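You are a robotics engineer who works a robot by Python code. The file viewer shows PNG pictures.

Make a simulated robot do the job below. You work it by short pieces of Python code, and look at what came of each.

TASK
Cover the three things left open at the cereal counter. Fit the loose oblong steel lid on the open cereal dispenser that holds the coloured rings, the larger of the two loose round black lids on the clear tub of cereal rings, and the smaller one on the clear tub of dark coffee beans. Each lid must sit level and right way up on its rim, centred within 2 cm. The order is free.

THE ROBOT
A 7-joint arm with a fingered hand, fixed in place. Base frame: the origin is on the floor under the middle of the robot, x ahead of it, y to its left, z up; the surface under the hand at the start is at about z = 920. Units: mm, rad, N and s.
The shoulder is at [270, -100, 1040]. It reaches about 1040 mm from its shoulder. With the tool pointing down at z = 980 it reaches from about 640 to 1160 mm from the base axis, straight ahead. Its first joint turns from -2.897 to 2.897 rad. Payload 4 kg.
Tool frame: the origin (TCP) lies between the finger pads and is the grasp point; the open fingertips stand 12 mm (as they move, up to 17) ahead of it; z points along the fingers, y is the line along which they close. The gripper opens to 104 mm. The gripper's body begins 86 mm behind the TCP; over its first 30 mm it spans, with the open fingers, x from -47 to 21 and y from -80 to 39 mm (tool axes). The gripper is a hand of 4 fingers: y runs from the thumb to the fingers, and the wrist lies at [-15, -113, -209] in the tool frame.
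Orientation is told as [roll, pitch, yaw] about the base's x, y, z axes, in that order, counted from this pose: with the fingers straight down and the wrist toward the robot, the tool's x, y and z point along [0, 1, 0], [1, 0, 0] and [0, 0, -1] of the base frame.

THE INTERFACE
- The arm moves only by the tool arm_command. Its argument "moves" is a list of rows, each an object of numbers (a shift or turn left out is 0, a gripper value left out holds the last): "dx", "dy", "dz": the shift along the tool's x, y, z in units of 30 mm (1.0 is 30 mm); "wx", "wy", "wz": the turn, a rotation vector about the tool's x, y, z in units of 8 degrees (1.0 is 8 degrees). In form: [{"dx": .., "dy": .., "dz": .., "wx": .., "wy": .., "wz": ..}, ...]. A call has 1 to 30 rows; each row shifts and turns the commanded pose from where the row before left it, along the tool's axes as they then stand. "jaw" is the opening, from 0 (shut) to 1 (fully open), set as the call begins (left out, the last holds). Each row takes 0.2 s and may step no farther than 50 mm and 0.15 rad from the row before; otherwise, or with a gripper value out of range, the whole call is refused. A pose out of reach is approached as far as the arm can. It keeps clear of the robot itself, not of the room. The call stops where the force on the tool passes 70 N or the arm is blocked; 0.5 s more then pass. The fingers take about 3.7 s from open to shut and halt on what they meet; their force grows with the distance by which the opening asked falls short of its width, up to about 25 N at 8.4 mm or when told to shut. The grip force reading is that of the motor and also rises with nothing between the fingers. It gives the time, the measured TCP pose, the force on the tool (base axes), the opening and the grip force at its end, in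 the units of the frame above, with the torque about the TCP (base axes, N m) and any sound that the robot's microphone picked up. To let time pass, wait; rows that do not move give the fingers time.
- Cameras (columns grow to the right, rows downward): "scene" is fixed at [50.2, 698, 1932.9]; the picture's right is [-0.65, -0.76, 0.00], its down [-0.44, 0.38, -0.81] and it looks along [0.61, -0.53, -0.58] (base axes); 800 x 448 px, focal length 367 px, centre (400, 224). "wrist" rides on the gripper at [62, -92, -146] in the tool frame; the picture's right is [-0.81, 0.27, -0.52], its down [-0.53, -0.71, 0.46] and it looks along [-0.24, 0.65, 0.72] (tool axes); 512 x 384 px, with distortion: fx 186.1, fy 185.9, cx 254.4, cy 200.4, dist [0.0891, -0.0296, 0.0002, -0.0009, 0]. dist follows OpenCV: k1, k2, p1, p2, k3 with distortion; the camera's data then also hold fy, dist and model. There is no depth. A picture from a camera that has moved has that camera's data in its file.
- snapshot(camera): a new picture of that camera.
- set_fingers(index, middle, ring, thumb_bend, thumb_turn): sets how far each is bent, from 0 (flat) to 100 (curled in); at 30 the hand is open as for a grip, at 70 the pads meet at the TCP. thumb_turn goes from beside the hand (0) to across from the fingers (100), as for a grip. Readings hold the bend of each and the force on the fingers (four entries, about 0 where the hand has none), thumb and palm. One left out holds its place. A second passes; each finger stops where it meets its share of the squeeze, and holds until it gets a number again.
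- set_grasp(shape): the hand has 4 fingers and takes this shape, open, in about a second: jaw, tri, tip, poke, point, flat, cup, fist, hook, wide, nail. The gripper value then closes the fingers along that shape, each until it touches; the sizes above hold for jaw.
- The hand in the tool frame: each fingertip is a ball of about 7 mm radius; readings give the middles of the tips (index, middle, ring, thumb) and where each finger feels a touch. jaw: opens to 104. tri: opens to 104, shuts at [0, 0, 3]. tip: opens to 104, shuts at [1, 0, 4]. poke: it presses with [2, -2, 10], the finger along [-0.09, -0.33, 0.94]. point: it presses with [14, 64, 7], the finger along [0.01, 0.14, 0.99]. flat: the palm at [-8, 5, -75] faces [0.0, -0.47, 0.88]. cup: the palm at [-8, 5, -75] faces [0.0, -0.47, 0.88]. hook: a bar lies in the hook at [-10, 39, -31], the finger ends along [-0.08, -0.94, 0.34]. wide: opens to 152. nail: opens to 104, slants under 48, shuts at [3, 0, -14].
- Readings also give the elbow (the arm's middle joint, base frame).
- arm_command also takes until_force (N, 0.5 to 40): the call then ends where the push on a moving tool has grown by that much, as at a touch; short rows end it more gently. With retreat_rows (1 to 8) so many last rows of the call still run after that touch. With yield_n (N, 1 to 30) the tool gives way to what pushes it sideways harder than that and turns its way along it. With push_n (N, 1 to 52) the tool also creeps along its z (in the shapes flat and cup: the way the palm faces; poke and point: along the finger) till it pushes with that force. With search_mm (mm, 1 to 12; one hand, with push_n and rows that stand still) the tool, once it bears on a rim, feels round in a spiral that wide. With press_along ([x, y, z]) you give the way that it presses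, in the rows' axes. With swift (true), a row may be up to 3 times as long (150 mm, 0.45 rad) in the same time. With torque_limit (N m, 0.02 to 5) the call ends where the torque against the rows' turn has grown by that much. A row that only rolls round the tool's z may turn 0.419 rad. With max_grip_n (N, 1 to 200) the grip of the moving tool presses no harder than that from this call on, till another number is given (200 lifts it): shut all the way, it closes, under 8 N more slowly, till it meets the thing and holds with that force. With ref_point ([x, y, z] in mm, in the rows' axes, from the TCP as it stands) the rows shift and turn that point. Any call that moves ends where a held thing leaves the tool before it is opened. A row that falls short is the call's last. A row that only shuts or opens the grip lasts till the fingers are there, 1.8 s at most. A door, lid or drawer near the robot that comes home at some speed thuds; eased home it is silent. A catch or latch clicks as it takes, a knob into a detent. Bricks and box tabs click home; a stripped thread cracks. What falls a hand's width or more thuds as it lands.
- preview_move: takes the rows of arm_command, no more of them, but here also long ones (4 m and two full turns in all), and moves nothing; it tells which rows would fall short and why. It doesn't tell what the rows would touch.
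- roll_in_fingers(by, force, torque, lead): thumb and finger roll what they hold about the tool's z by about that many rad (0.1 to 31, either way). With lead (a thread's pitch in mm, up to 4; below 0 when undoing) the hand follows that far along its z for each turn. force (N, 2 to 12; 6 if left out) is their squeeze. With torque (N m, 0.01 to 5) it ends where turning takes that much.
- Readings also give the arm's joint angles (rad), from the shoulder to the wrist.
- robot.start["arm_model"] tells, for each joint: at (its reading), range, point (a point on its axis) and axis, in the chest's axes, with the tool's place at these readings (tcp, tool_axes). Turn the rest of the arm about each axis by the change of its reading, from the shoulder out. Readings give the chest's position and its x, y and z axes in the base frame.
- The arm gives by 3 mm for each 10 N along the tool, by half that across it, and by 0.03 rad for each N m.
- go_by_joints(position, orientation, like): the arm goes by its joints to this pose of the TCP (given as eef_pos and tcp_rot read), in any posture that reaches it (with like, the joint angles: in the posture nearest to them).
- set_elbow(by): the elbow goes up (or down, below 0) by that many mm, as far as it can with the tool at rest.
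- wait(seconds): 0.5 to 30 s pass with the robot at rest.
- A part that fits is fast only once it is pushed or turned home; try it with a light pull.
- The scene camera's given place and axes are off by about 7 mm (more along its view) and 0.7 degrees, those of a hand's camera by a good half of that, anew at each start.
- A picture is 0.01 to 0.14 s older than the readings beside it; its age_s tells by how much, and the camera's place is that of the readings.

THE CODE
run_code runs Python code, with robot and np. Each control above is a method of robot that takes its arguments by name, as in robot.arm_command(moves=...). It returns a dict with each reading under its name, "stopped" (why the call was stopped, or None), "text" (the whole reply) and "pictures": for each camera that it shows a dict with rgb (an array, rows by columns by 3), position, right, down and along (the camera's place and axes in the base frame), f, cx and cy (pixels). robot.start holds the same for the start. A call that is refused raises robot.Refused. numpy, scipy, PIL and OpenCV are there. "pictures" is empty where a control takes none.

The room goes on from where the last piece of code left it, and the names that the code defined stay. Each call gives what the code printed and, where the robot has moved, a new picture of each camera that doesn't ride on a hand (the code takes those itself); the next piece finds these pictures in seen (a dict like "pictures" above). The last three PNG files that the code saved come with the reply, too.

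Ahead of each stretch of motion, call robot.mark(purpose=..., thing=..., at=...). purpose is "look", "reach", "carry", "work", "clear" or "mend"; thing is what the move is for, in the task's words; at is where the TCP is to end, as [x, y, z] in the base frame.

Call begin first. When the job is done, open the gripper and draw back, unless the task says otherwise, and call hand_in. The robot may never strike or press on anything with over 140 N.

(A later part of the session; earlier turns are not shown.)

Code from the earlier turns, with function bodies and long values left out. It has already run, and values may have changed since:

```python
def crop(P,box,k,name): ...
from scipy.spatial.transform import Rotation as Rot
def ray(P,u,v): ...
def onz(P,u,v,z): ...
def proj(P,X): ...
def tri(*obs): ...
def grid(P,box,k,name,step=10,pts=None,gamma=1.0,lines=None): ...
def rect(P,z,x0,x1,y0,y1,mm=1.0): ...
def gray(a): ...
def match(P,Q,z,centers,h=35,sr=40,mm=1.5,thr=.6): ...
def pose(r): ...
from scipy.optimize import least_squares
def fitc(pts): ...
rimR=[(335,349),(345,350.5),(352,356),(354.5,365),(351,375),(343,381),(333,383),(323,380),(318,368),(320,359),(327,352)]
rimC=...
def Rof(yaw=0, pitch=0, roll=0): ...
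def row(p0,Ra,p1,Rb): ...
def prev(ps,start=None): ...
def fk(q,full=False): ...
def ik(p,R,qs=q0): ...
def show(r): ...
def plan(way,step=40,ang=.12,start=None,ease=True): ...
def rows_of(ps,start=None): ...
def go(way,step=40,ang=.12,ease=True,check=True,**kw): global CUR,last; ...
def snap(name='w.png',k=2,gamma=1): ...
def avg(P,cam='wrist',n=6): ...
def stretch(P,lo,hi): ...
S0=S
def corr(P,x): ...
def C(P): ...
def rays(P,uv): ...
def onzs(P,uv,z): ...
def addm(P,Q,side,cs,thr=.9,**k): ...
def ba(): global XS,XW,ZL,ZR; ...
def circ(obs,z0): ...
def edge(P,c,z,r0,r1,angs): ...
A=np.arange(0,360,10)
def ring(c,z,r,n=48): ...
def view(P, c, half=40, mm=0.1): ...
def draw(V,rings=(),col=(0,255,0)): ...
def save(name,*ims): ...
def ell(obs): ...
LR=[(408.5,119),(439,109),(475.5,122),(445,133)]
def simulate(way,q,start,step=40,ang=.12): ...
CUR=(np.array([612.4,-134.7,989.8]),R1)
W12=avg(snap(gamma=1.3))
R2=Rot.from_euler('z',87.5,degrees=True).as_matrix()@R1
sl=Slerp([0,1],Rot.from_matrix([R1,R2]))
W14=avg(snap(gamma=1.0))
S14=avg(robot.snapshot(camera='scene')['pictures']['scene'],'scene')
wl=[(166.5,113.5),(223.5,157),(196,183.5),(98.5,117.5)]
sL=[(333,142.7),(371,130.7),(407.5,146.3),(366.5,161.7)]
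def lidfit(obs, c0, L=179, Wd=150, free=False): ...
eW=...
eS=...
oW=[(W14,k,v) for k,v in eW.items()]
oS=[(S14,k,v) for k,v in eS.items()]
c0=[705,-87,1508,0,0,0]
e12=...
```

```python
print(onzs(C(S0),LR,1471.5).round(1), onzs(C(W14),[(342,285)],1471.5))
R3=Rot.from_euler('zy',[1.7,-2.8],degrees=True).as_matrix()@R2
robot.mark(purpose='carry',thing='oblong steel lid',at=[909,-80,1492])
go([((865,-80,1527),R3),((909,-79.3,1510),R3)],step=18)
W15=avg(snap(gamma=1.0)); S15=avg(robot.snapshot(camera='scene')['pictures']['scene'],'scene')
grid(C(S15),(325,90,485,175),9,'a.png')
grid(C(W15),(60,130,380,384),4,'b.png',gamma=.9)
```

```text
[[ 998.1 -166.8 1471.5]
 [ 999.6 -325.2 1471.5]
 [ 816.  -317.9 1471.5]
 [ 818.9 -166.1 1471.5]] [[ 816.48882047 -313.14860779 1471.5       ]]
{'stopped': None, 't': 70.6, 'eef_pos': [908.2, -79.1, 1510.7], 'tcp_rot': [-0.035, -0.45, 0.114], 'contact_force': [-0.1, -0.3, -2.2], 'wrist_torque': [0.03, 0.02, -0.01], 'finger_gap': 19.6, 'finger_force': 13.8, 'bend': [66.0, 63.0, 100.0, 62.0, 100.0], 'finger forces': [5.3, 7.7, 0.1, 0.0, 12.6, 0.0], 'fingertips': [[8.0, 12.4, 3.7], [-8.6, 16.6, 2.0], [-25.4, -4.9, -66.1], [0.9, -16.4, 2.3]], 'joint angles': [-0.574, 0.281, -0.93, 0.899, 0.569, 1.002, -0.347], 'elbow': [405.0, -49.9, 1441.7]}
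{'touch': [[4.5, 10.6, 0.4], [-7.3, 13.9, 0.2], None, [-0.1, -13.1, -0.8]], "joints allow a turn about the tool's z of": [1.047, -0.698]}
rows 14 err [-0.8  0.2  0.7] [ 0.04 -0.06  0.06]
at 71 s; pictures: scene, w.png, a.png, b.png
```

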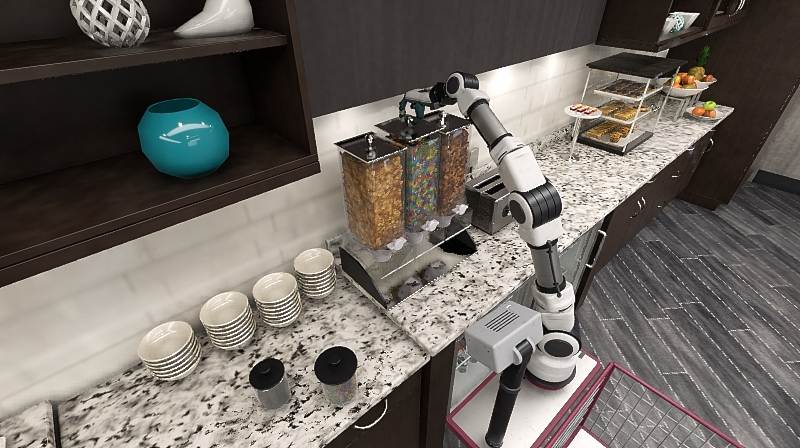

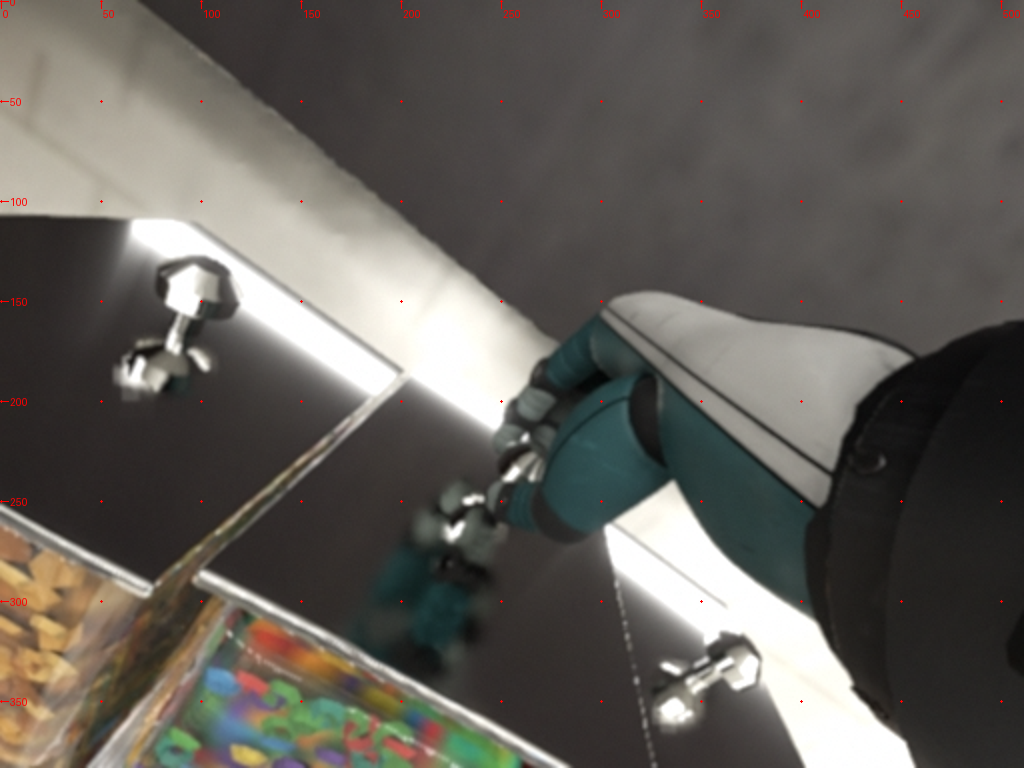

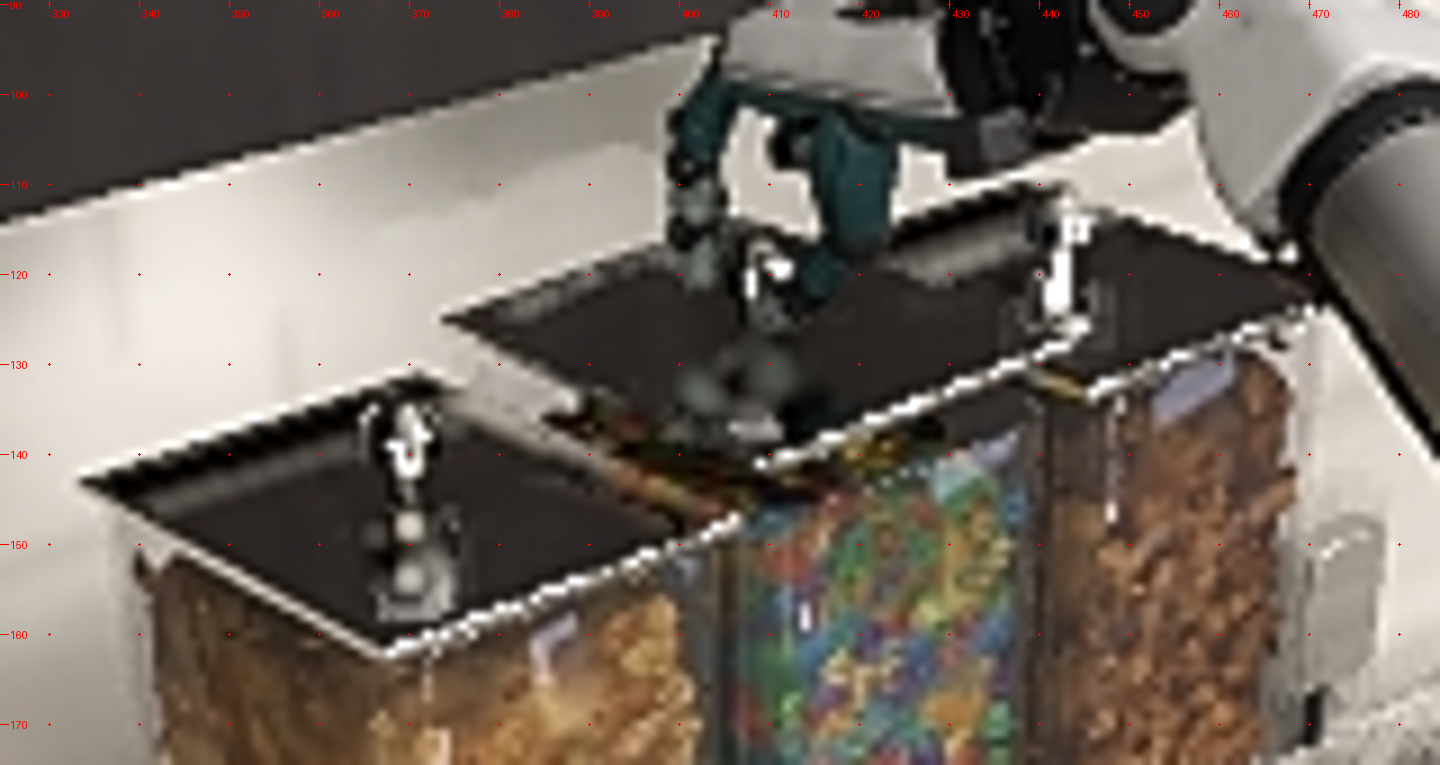

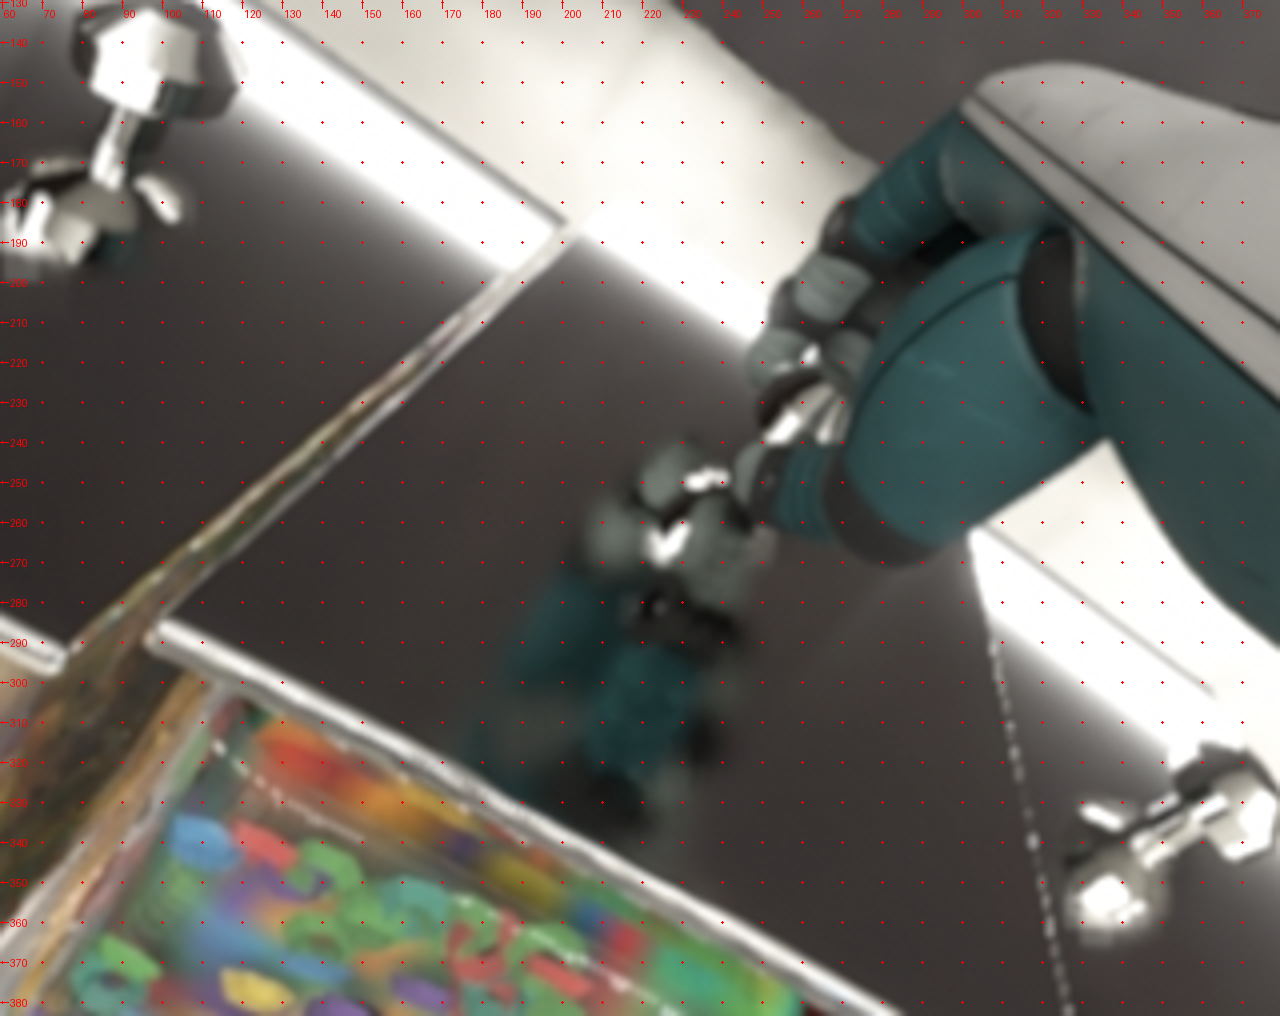

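```python
e15=dict(left=[(205,187.5),(170,220.5),(135,252.5),(100,283.5)],near=[(100,283.5),(160,313),(220,345),(283,381)],right=[(302,264),(308,292),(318,340),(326.5,381)])
s15=dict(left=[(373,124.7),(409,141)],near=[(409,141),(444,127)],far=[(373,124.7),(398,116)])
xh,_=lidfit([(W15,k,v) for k,v in e15.items()]+[(S15,k,v) for k,v in s15.items()],[910,-84,1490,0,0,0])
eL=dict(left=[(5,107),(60,108.5),(94,110)],far=[(96,110),(140,140),(201,185)],right=[(201,185.5),(150,230),(110,263),(76,292)],near=[(76,292.5),(40,273),(2,252)])
o14=[(W14,'far',[wl[0],wl[1]]),(W14,'right',[wl[1],wl[2]]),(W14,'near',[wl[2],wl[3]]),(W14,'left',[wl[3],wl[0]])]
oS=[(S14,'far',[sL[0],sL[1]]),(S14,'right',[sL[1],sL[2]]),(S14,'near',[sL[2],sL[3]]),(S14,'left',[sL[3],sL[0]])]
lidfit([(W15,k,v) for k,v in eL.items()],[910,75,1471,0,0,0])
lidfit([(W15,k,v) for k,v in eL.items()]+o14+oS,[910,75,1471,0,0,0])
print('knobL',tri((C(W15),99,144),(C(W14),184.5,132.5),(C(S14),368.7,138)),'knobR',onz(C(W15),367,330,1493),onz(C(S0),442.3,114.3,1493),tri((C(W15),367,330),(C(S0),442.3,114.3)))
```

```text
lid [ 909.7  -83.9 1490.3   -1.5   -0.2    0.1] rms 0.34
lid [ 912.5   75.2 1469.     0.8   -0.3   -0.1] rms 0.26
lid [ 911.1   74.7 1470.5    0.2   -0.    -0. ] rms 0.4
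knobL (array([ 911.3,   75.4, 1493.1]), [1.0, 0.3, 0.8]) knobR [ 906.21370268 -242.07494867 1493.        ] [ 907.50467845 -244.77680439 1493.        ] (array([ 908. , -244.9, 1492.3]), [0.6, 0.6])
at 71 s; pictures: none, as the robot has not moved
```

```python
R4=Rot.from_euler('x',1.6,degrees=True).as_matrix()@R3
go([((909.8,-80.3,1499),R4),((909.8,-80.3,1482),R4)],step=2.2,ease=False,until_force=3)
W16=avg(snap(gamma=1.0)); S16=avg(robot.snapshot(camera='scene')['pictures']['scene'],'scene')
grid(C(S16),(325,90,485,175),9,'a.png')
```

```text
{'stopped': "stopped in row 12: the force on the tool changed by as much as was asked; the commanded pose now lies on the row's line, as far along as the tool got", 't': 73.5, 'eef_pos': [908.4, -81.3, 1489.6], 'tcp_rot': [-0.003, -0.447, 0.098], 'contact_force': [1.3, 0.5, -1.4], 'wrist_torque': [0.02, 0.01, 0.01], 'finger_gap': 20.3, 'finger_force': 14.4, 'bend': [66.0, 63.0, 100.0, 62.0, 100.0], 'finger forces': [5.3, 7.7, 0.0, 0.0, 13.9, 0.1], 'fingertips': [[7.6, 12.8, 4.5], [-8.2, 17.9, 1.3], [-25.4, -4.9, -66.1], [-0.3, -15.1, 1.4]], 'joint angles': [-0.618, 0.243, -0.922, 1.009, 0.546, 0.927, -0.351], 'elbow': [389.5, -52.0, 1446.9]}
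{'touch': [[5.0, 10.2, 0.6], [-6.5, 14.5, 0.4], None, [0.1, -13.1, -0.1]], "joints allow a turn about the tool's z of": [1.222, -0.873], 'stopped in row 12': "the force on the tool changed by as much as was asked; the commanded pose now lies on the row's line, as far along as the tool got"}
rows 13 err [-1.4 -1.   7.6] [ 0.06  0.29 -0.06]
at 74 s; pictures: scene, w.png, a.png
```

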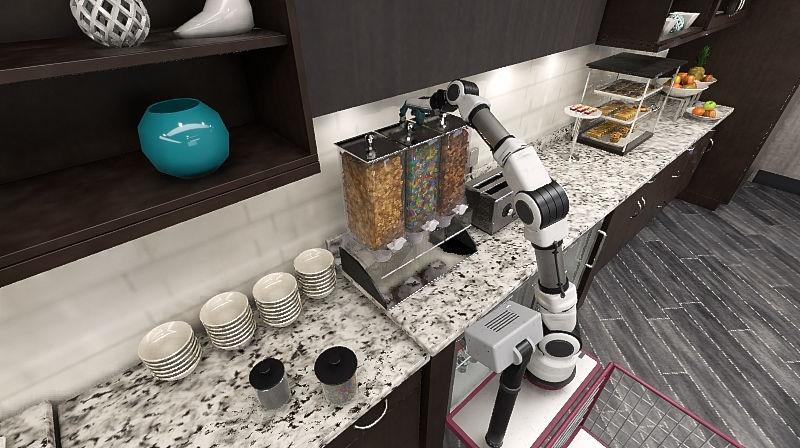

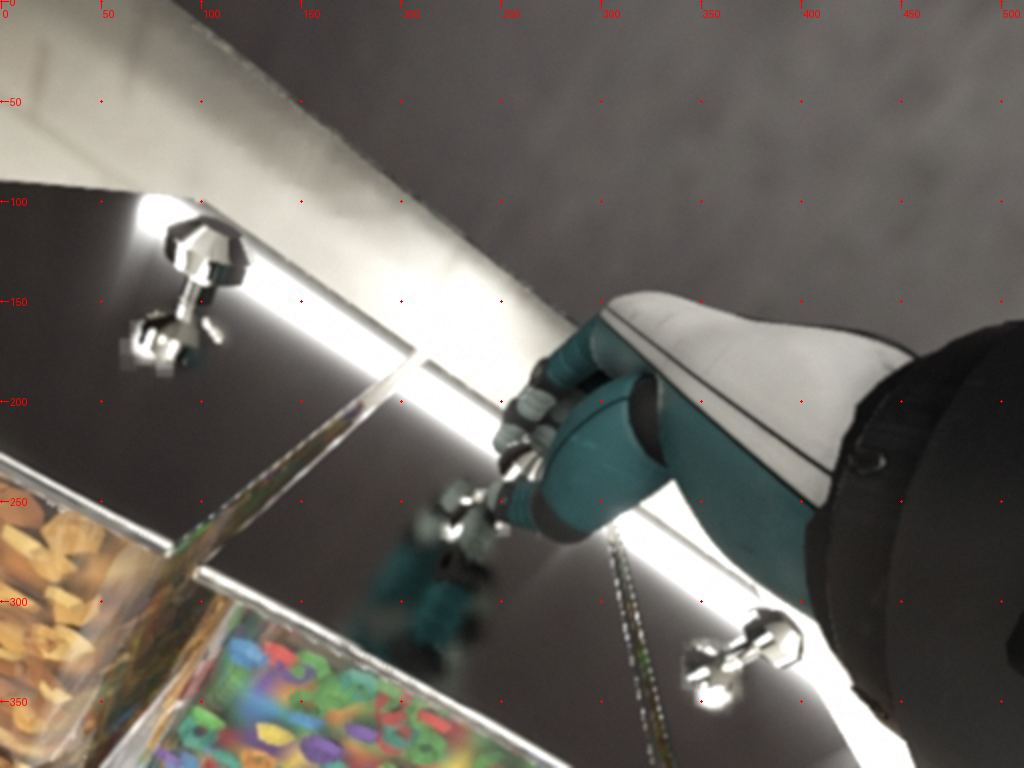

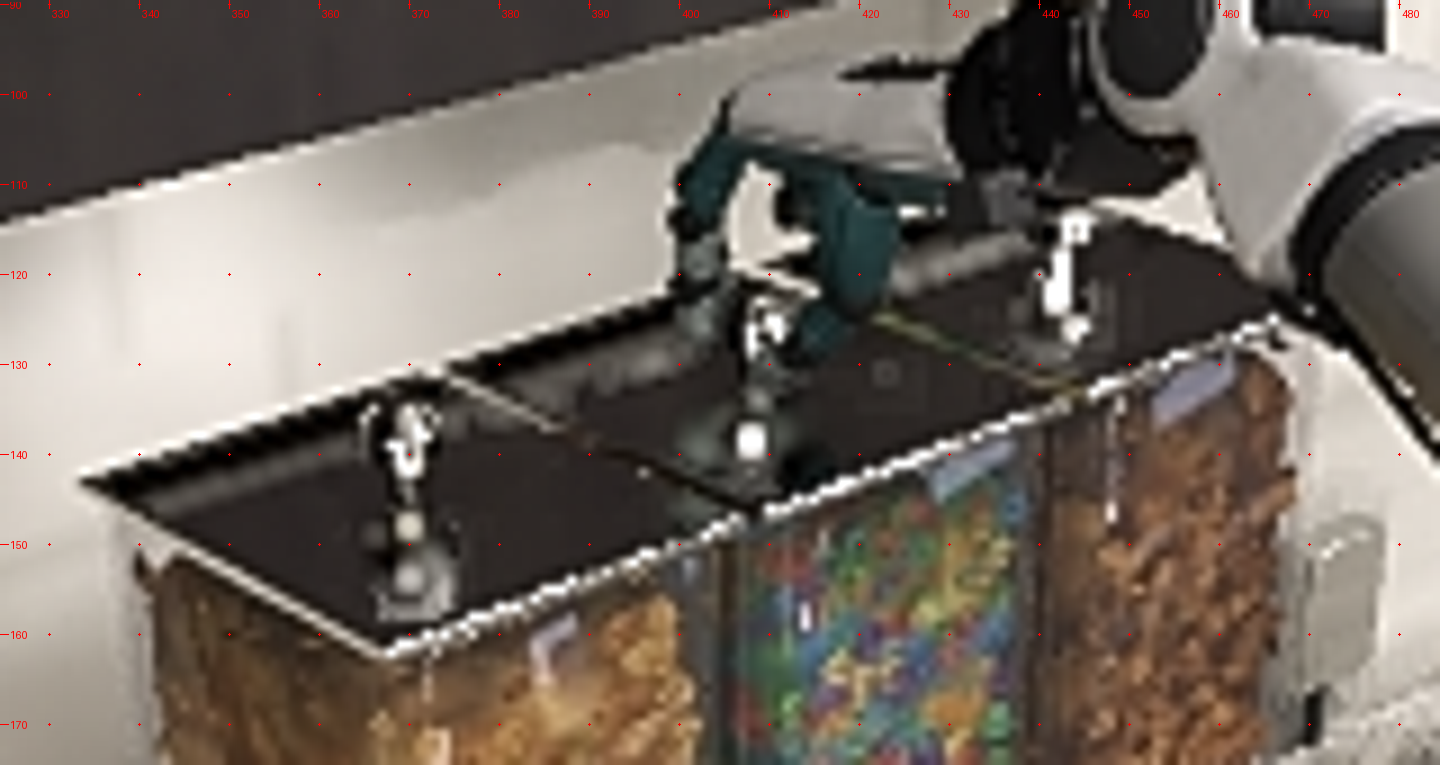

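```python
robot.mark(purpose='clear',thing='oblong steel lid',at=[730,-82,1545])
p,R=CUR
ps=[(p+[0,0,dz],R) for dz in (0,.5,2,3.5,5)]
last=robot.arm_command(moves=rows_of(ps),jaw=.38); show(last); CUR=ps[-1]
if not last['stopped'] and last['finger_gap']>34:
    go([(p+[-11,0,38],R)],step=8,ease=False)
    go([((850,-82,1542),R),((730,-82,1545),R)],step=26,jaw=1)
W17=avg(snap(gamma=1.0)); S17=avg(robot.snapshot(camera='scene')['pictures']['scene'],'scene')
grid(C(S17),(325,90,485,175),9,'a.png')
grid(C(S17),(230,330,370,420),9,'b.png',gamma=.8)
print('small',fitc(onzs(C(S17),edge(S17,(742,600),998,40,57,A),998)),'big',fitc(onzs(C(S17),edge(S17,(630,441),1008,50,70,A),1008)))
print('rims',fitc(onzs(C(S0),rimC,995)),fitc(onzs(C(S0),rimR,1005)))
```

```text
{'stopped': None, 't': 75.8, 'eef_pos': [909.0, -80.0, 1496.7], 'tcp_rot': [0.0, -0.448, 0.094], 'contact_force': [2.8, 0.2, 7.7], 'wrist_torque': [0.05, 0.16, -0.03], 'finger_gap': 42.9, 'finger_force': 0.1, 'bend': [55.0, 55.0, 95.0, 54.0, 100.0], 'finger forces': [0.0, 0.0, 0.0, 0.0, 7.6, 0.0], 'fingertips': [[8.9, 26.8, 4.1], [-7.4, 27.3, 4.0], [-24.6, -6.8, -56.1], [-0.5, -31.0, 3.5]], 'joint angles': [-0.593, 0.257, -0.918, 0.967, 0.56, 0.958, -0.344], 'elbow': [398.7, -51.9, 1443.1]}
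{'touch': [None, None, None, [4.0, -34.8, 12.3]], "joints allow a turn about the tool's z of": [1.222, -0.873]}
{'stopped': None, 't': 77.5, 'eef_pos': [897.6, -80.6, 1527.1], 'tcp_rot': [-0.004, -0.451, 0.099], 'contact_force': [-0.6, 0.3, 0.0], 'wrist_torque': [0.0, -0.03, -0.03], 'finger_gap': 39.4, 'finger_force': 0.1, 'bend': [55.0, 55.0, 95.0, 55.0, 100.0], 'finger forces': [0.0, 0.0, 0.1, 0.1, 0.0, 0.0], 'fingertips': [[8.9, 26.8, 4.1], [-7.4, 27.3, 4.0], [-24.6, -6.8, -56.1], [-0.4, -28.0, 3.1]], 'joint angles': [-0.531, 0.281, -0.909, 0.838, 0.583, 1.063, -0.316], 'elbow': [407.9, -58.3, 1442.5]}
{"joints allow a turn about the tool's z of": [1.047, -0.698]}
rows 5 err [ 0.2  0.7 -0.5] [-0.03 -0.23  0.03]
{'stopped': None, 't': 79.8, 'eef_pos': [730.8, -82.6, 1543.8], 'tcp_rot': [-0.002, -0.455, 0.097], 'contact_force': [0.2, 0.5, -0.7], 'wrist_torque': [-0.02, -0.01, -0.02], 'finger_gap': 103.1, 'finger_force': 0.2, 'bend': [33.0, 30.0, 95.0, 30.0, 97.0], 'finger forces': [0.0, 0.0, 0.0, 0.0, 0.1, 0.0], 'fingertips': [[8.8, 54.2, 3.3], [-8.1, 58.4, 4.2], [-24.6, -6.8, -56.1], [-0.2, -59.3, 2.5]], 'joint angles': [-0.901, -0.264, -0.6, 1.251, -0.312, 1.011, 0.133], 'elbow': [239.5, -174.4, 1458.1]}
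{"joints allow a turn about the tool's z of": [1.745, -1.396]}
rows 9 err [ 0.8 -0.6 -1.2] [ 0.1  -0.45 -0.03]
small (array([743.6, 599.9,  48.5]), 1.16) big (array([631.2, 442.4,  61.1]), 0.8)
rims (array([743. , 601.3,  47.6]), 2.47) (array([629.6, 442.7,  53.2]), 1.43)
at 80 s; pictures: scene, w.png, a.png, b.png
```

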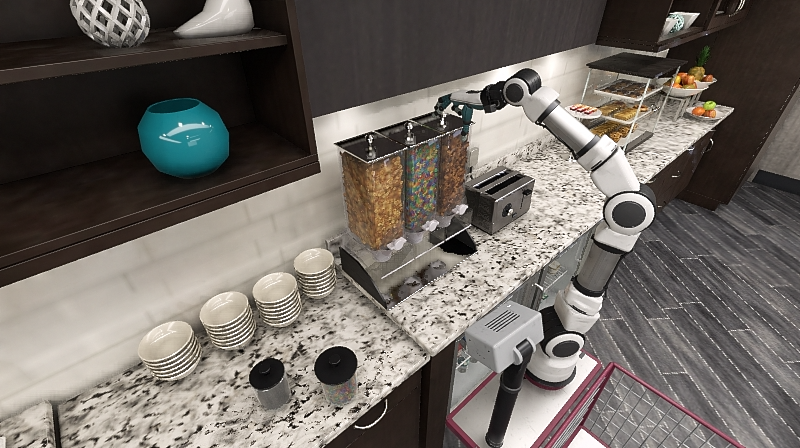

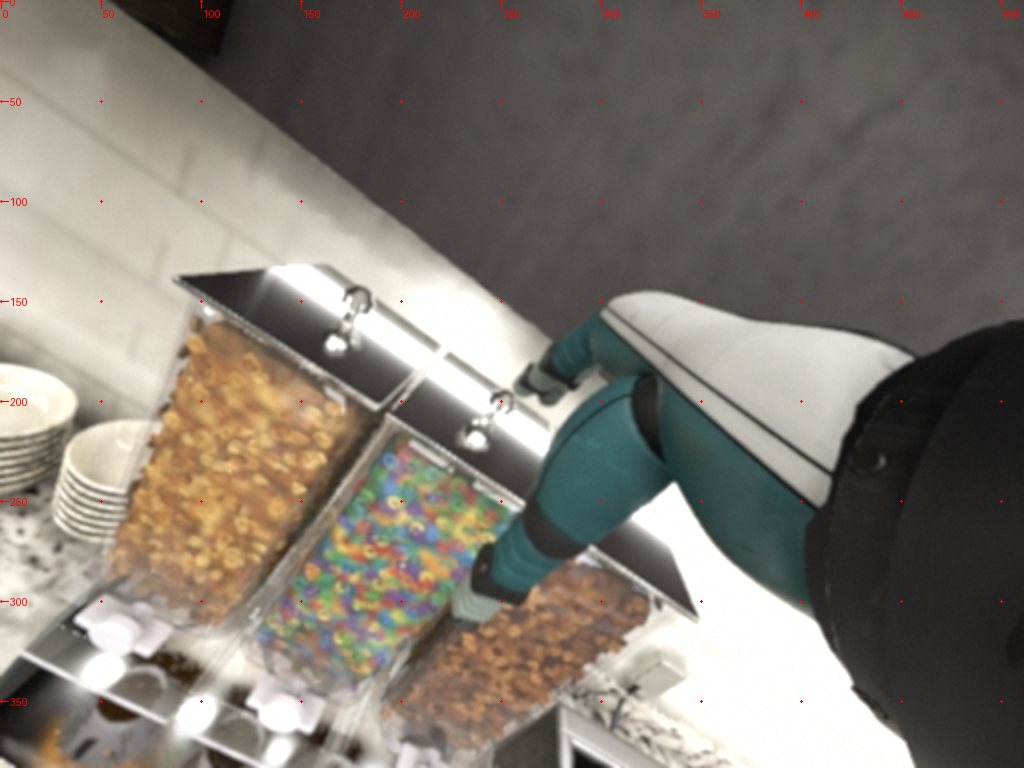

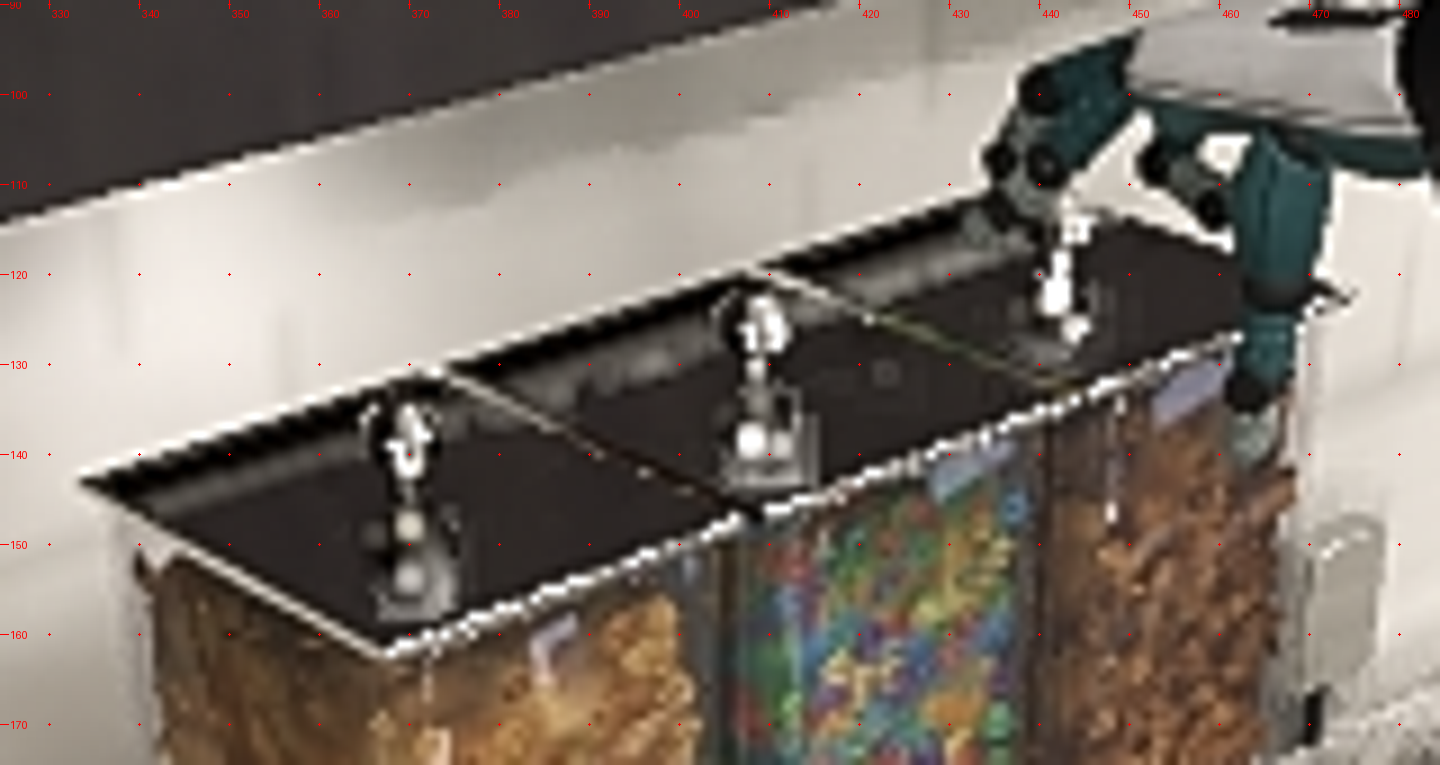

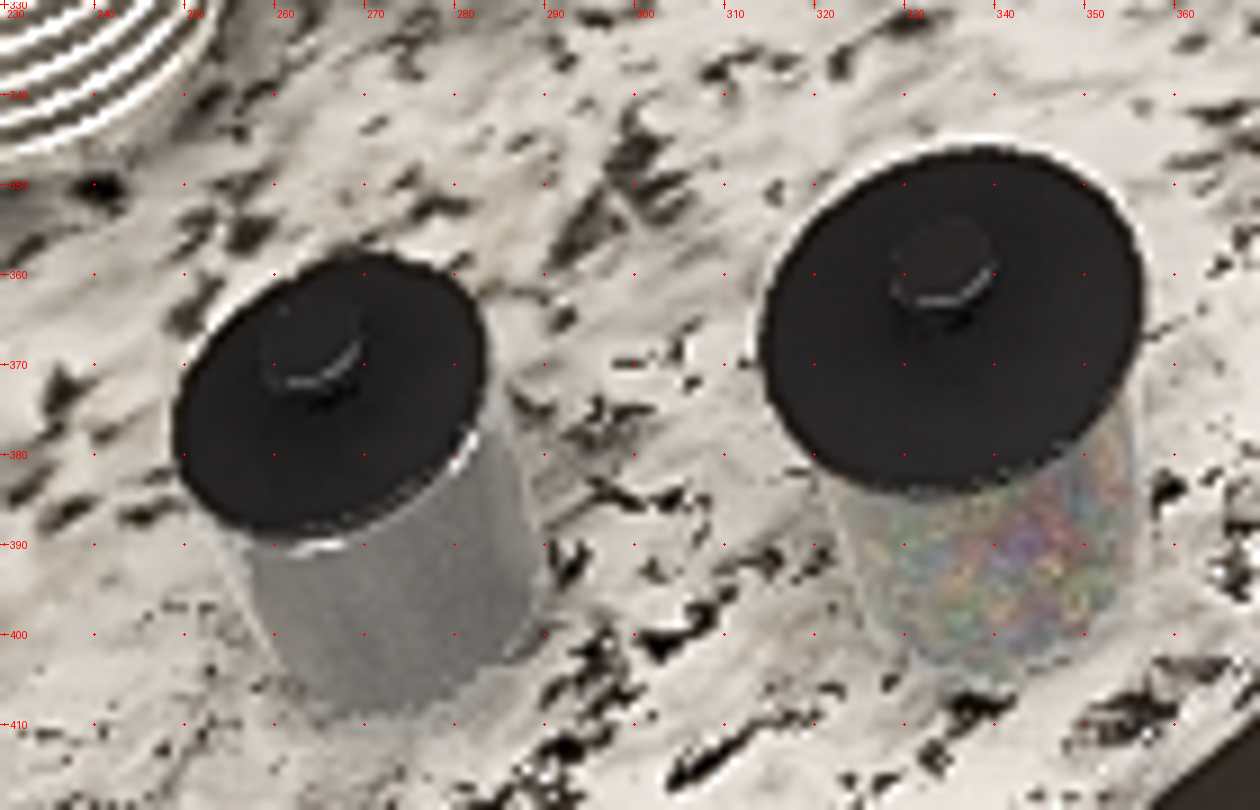

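Request:
hand_in()

```text
Handed in.
```

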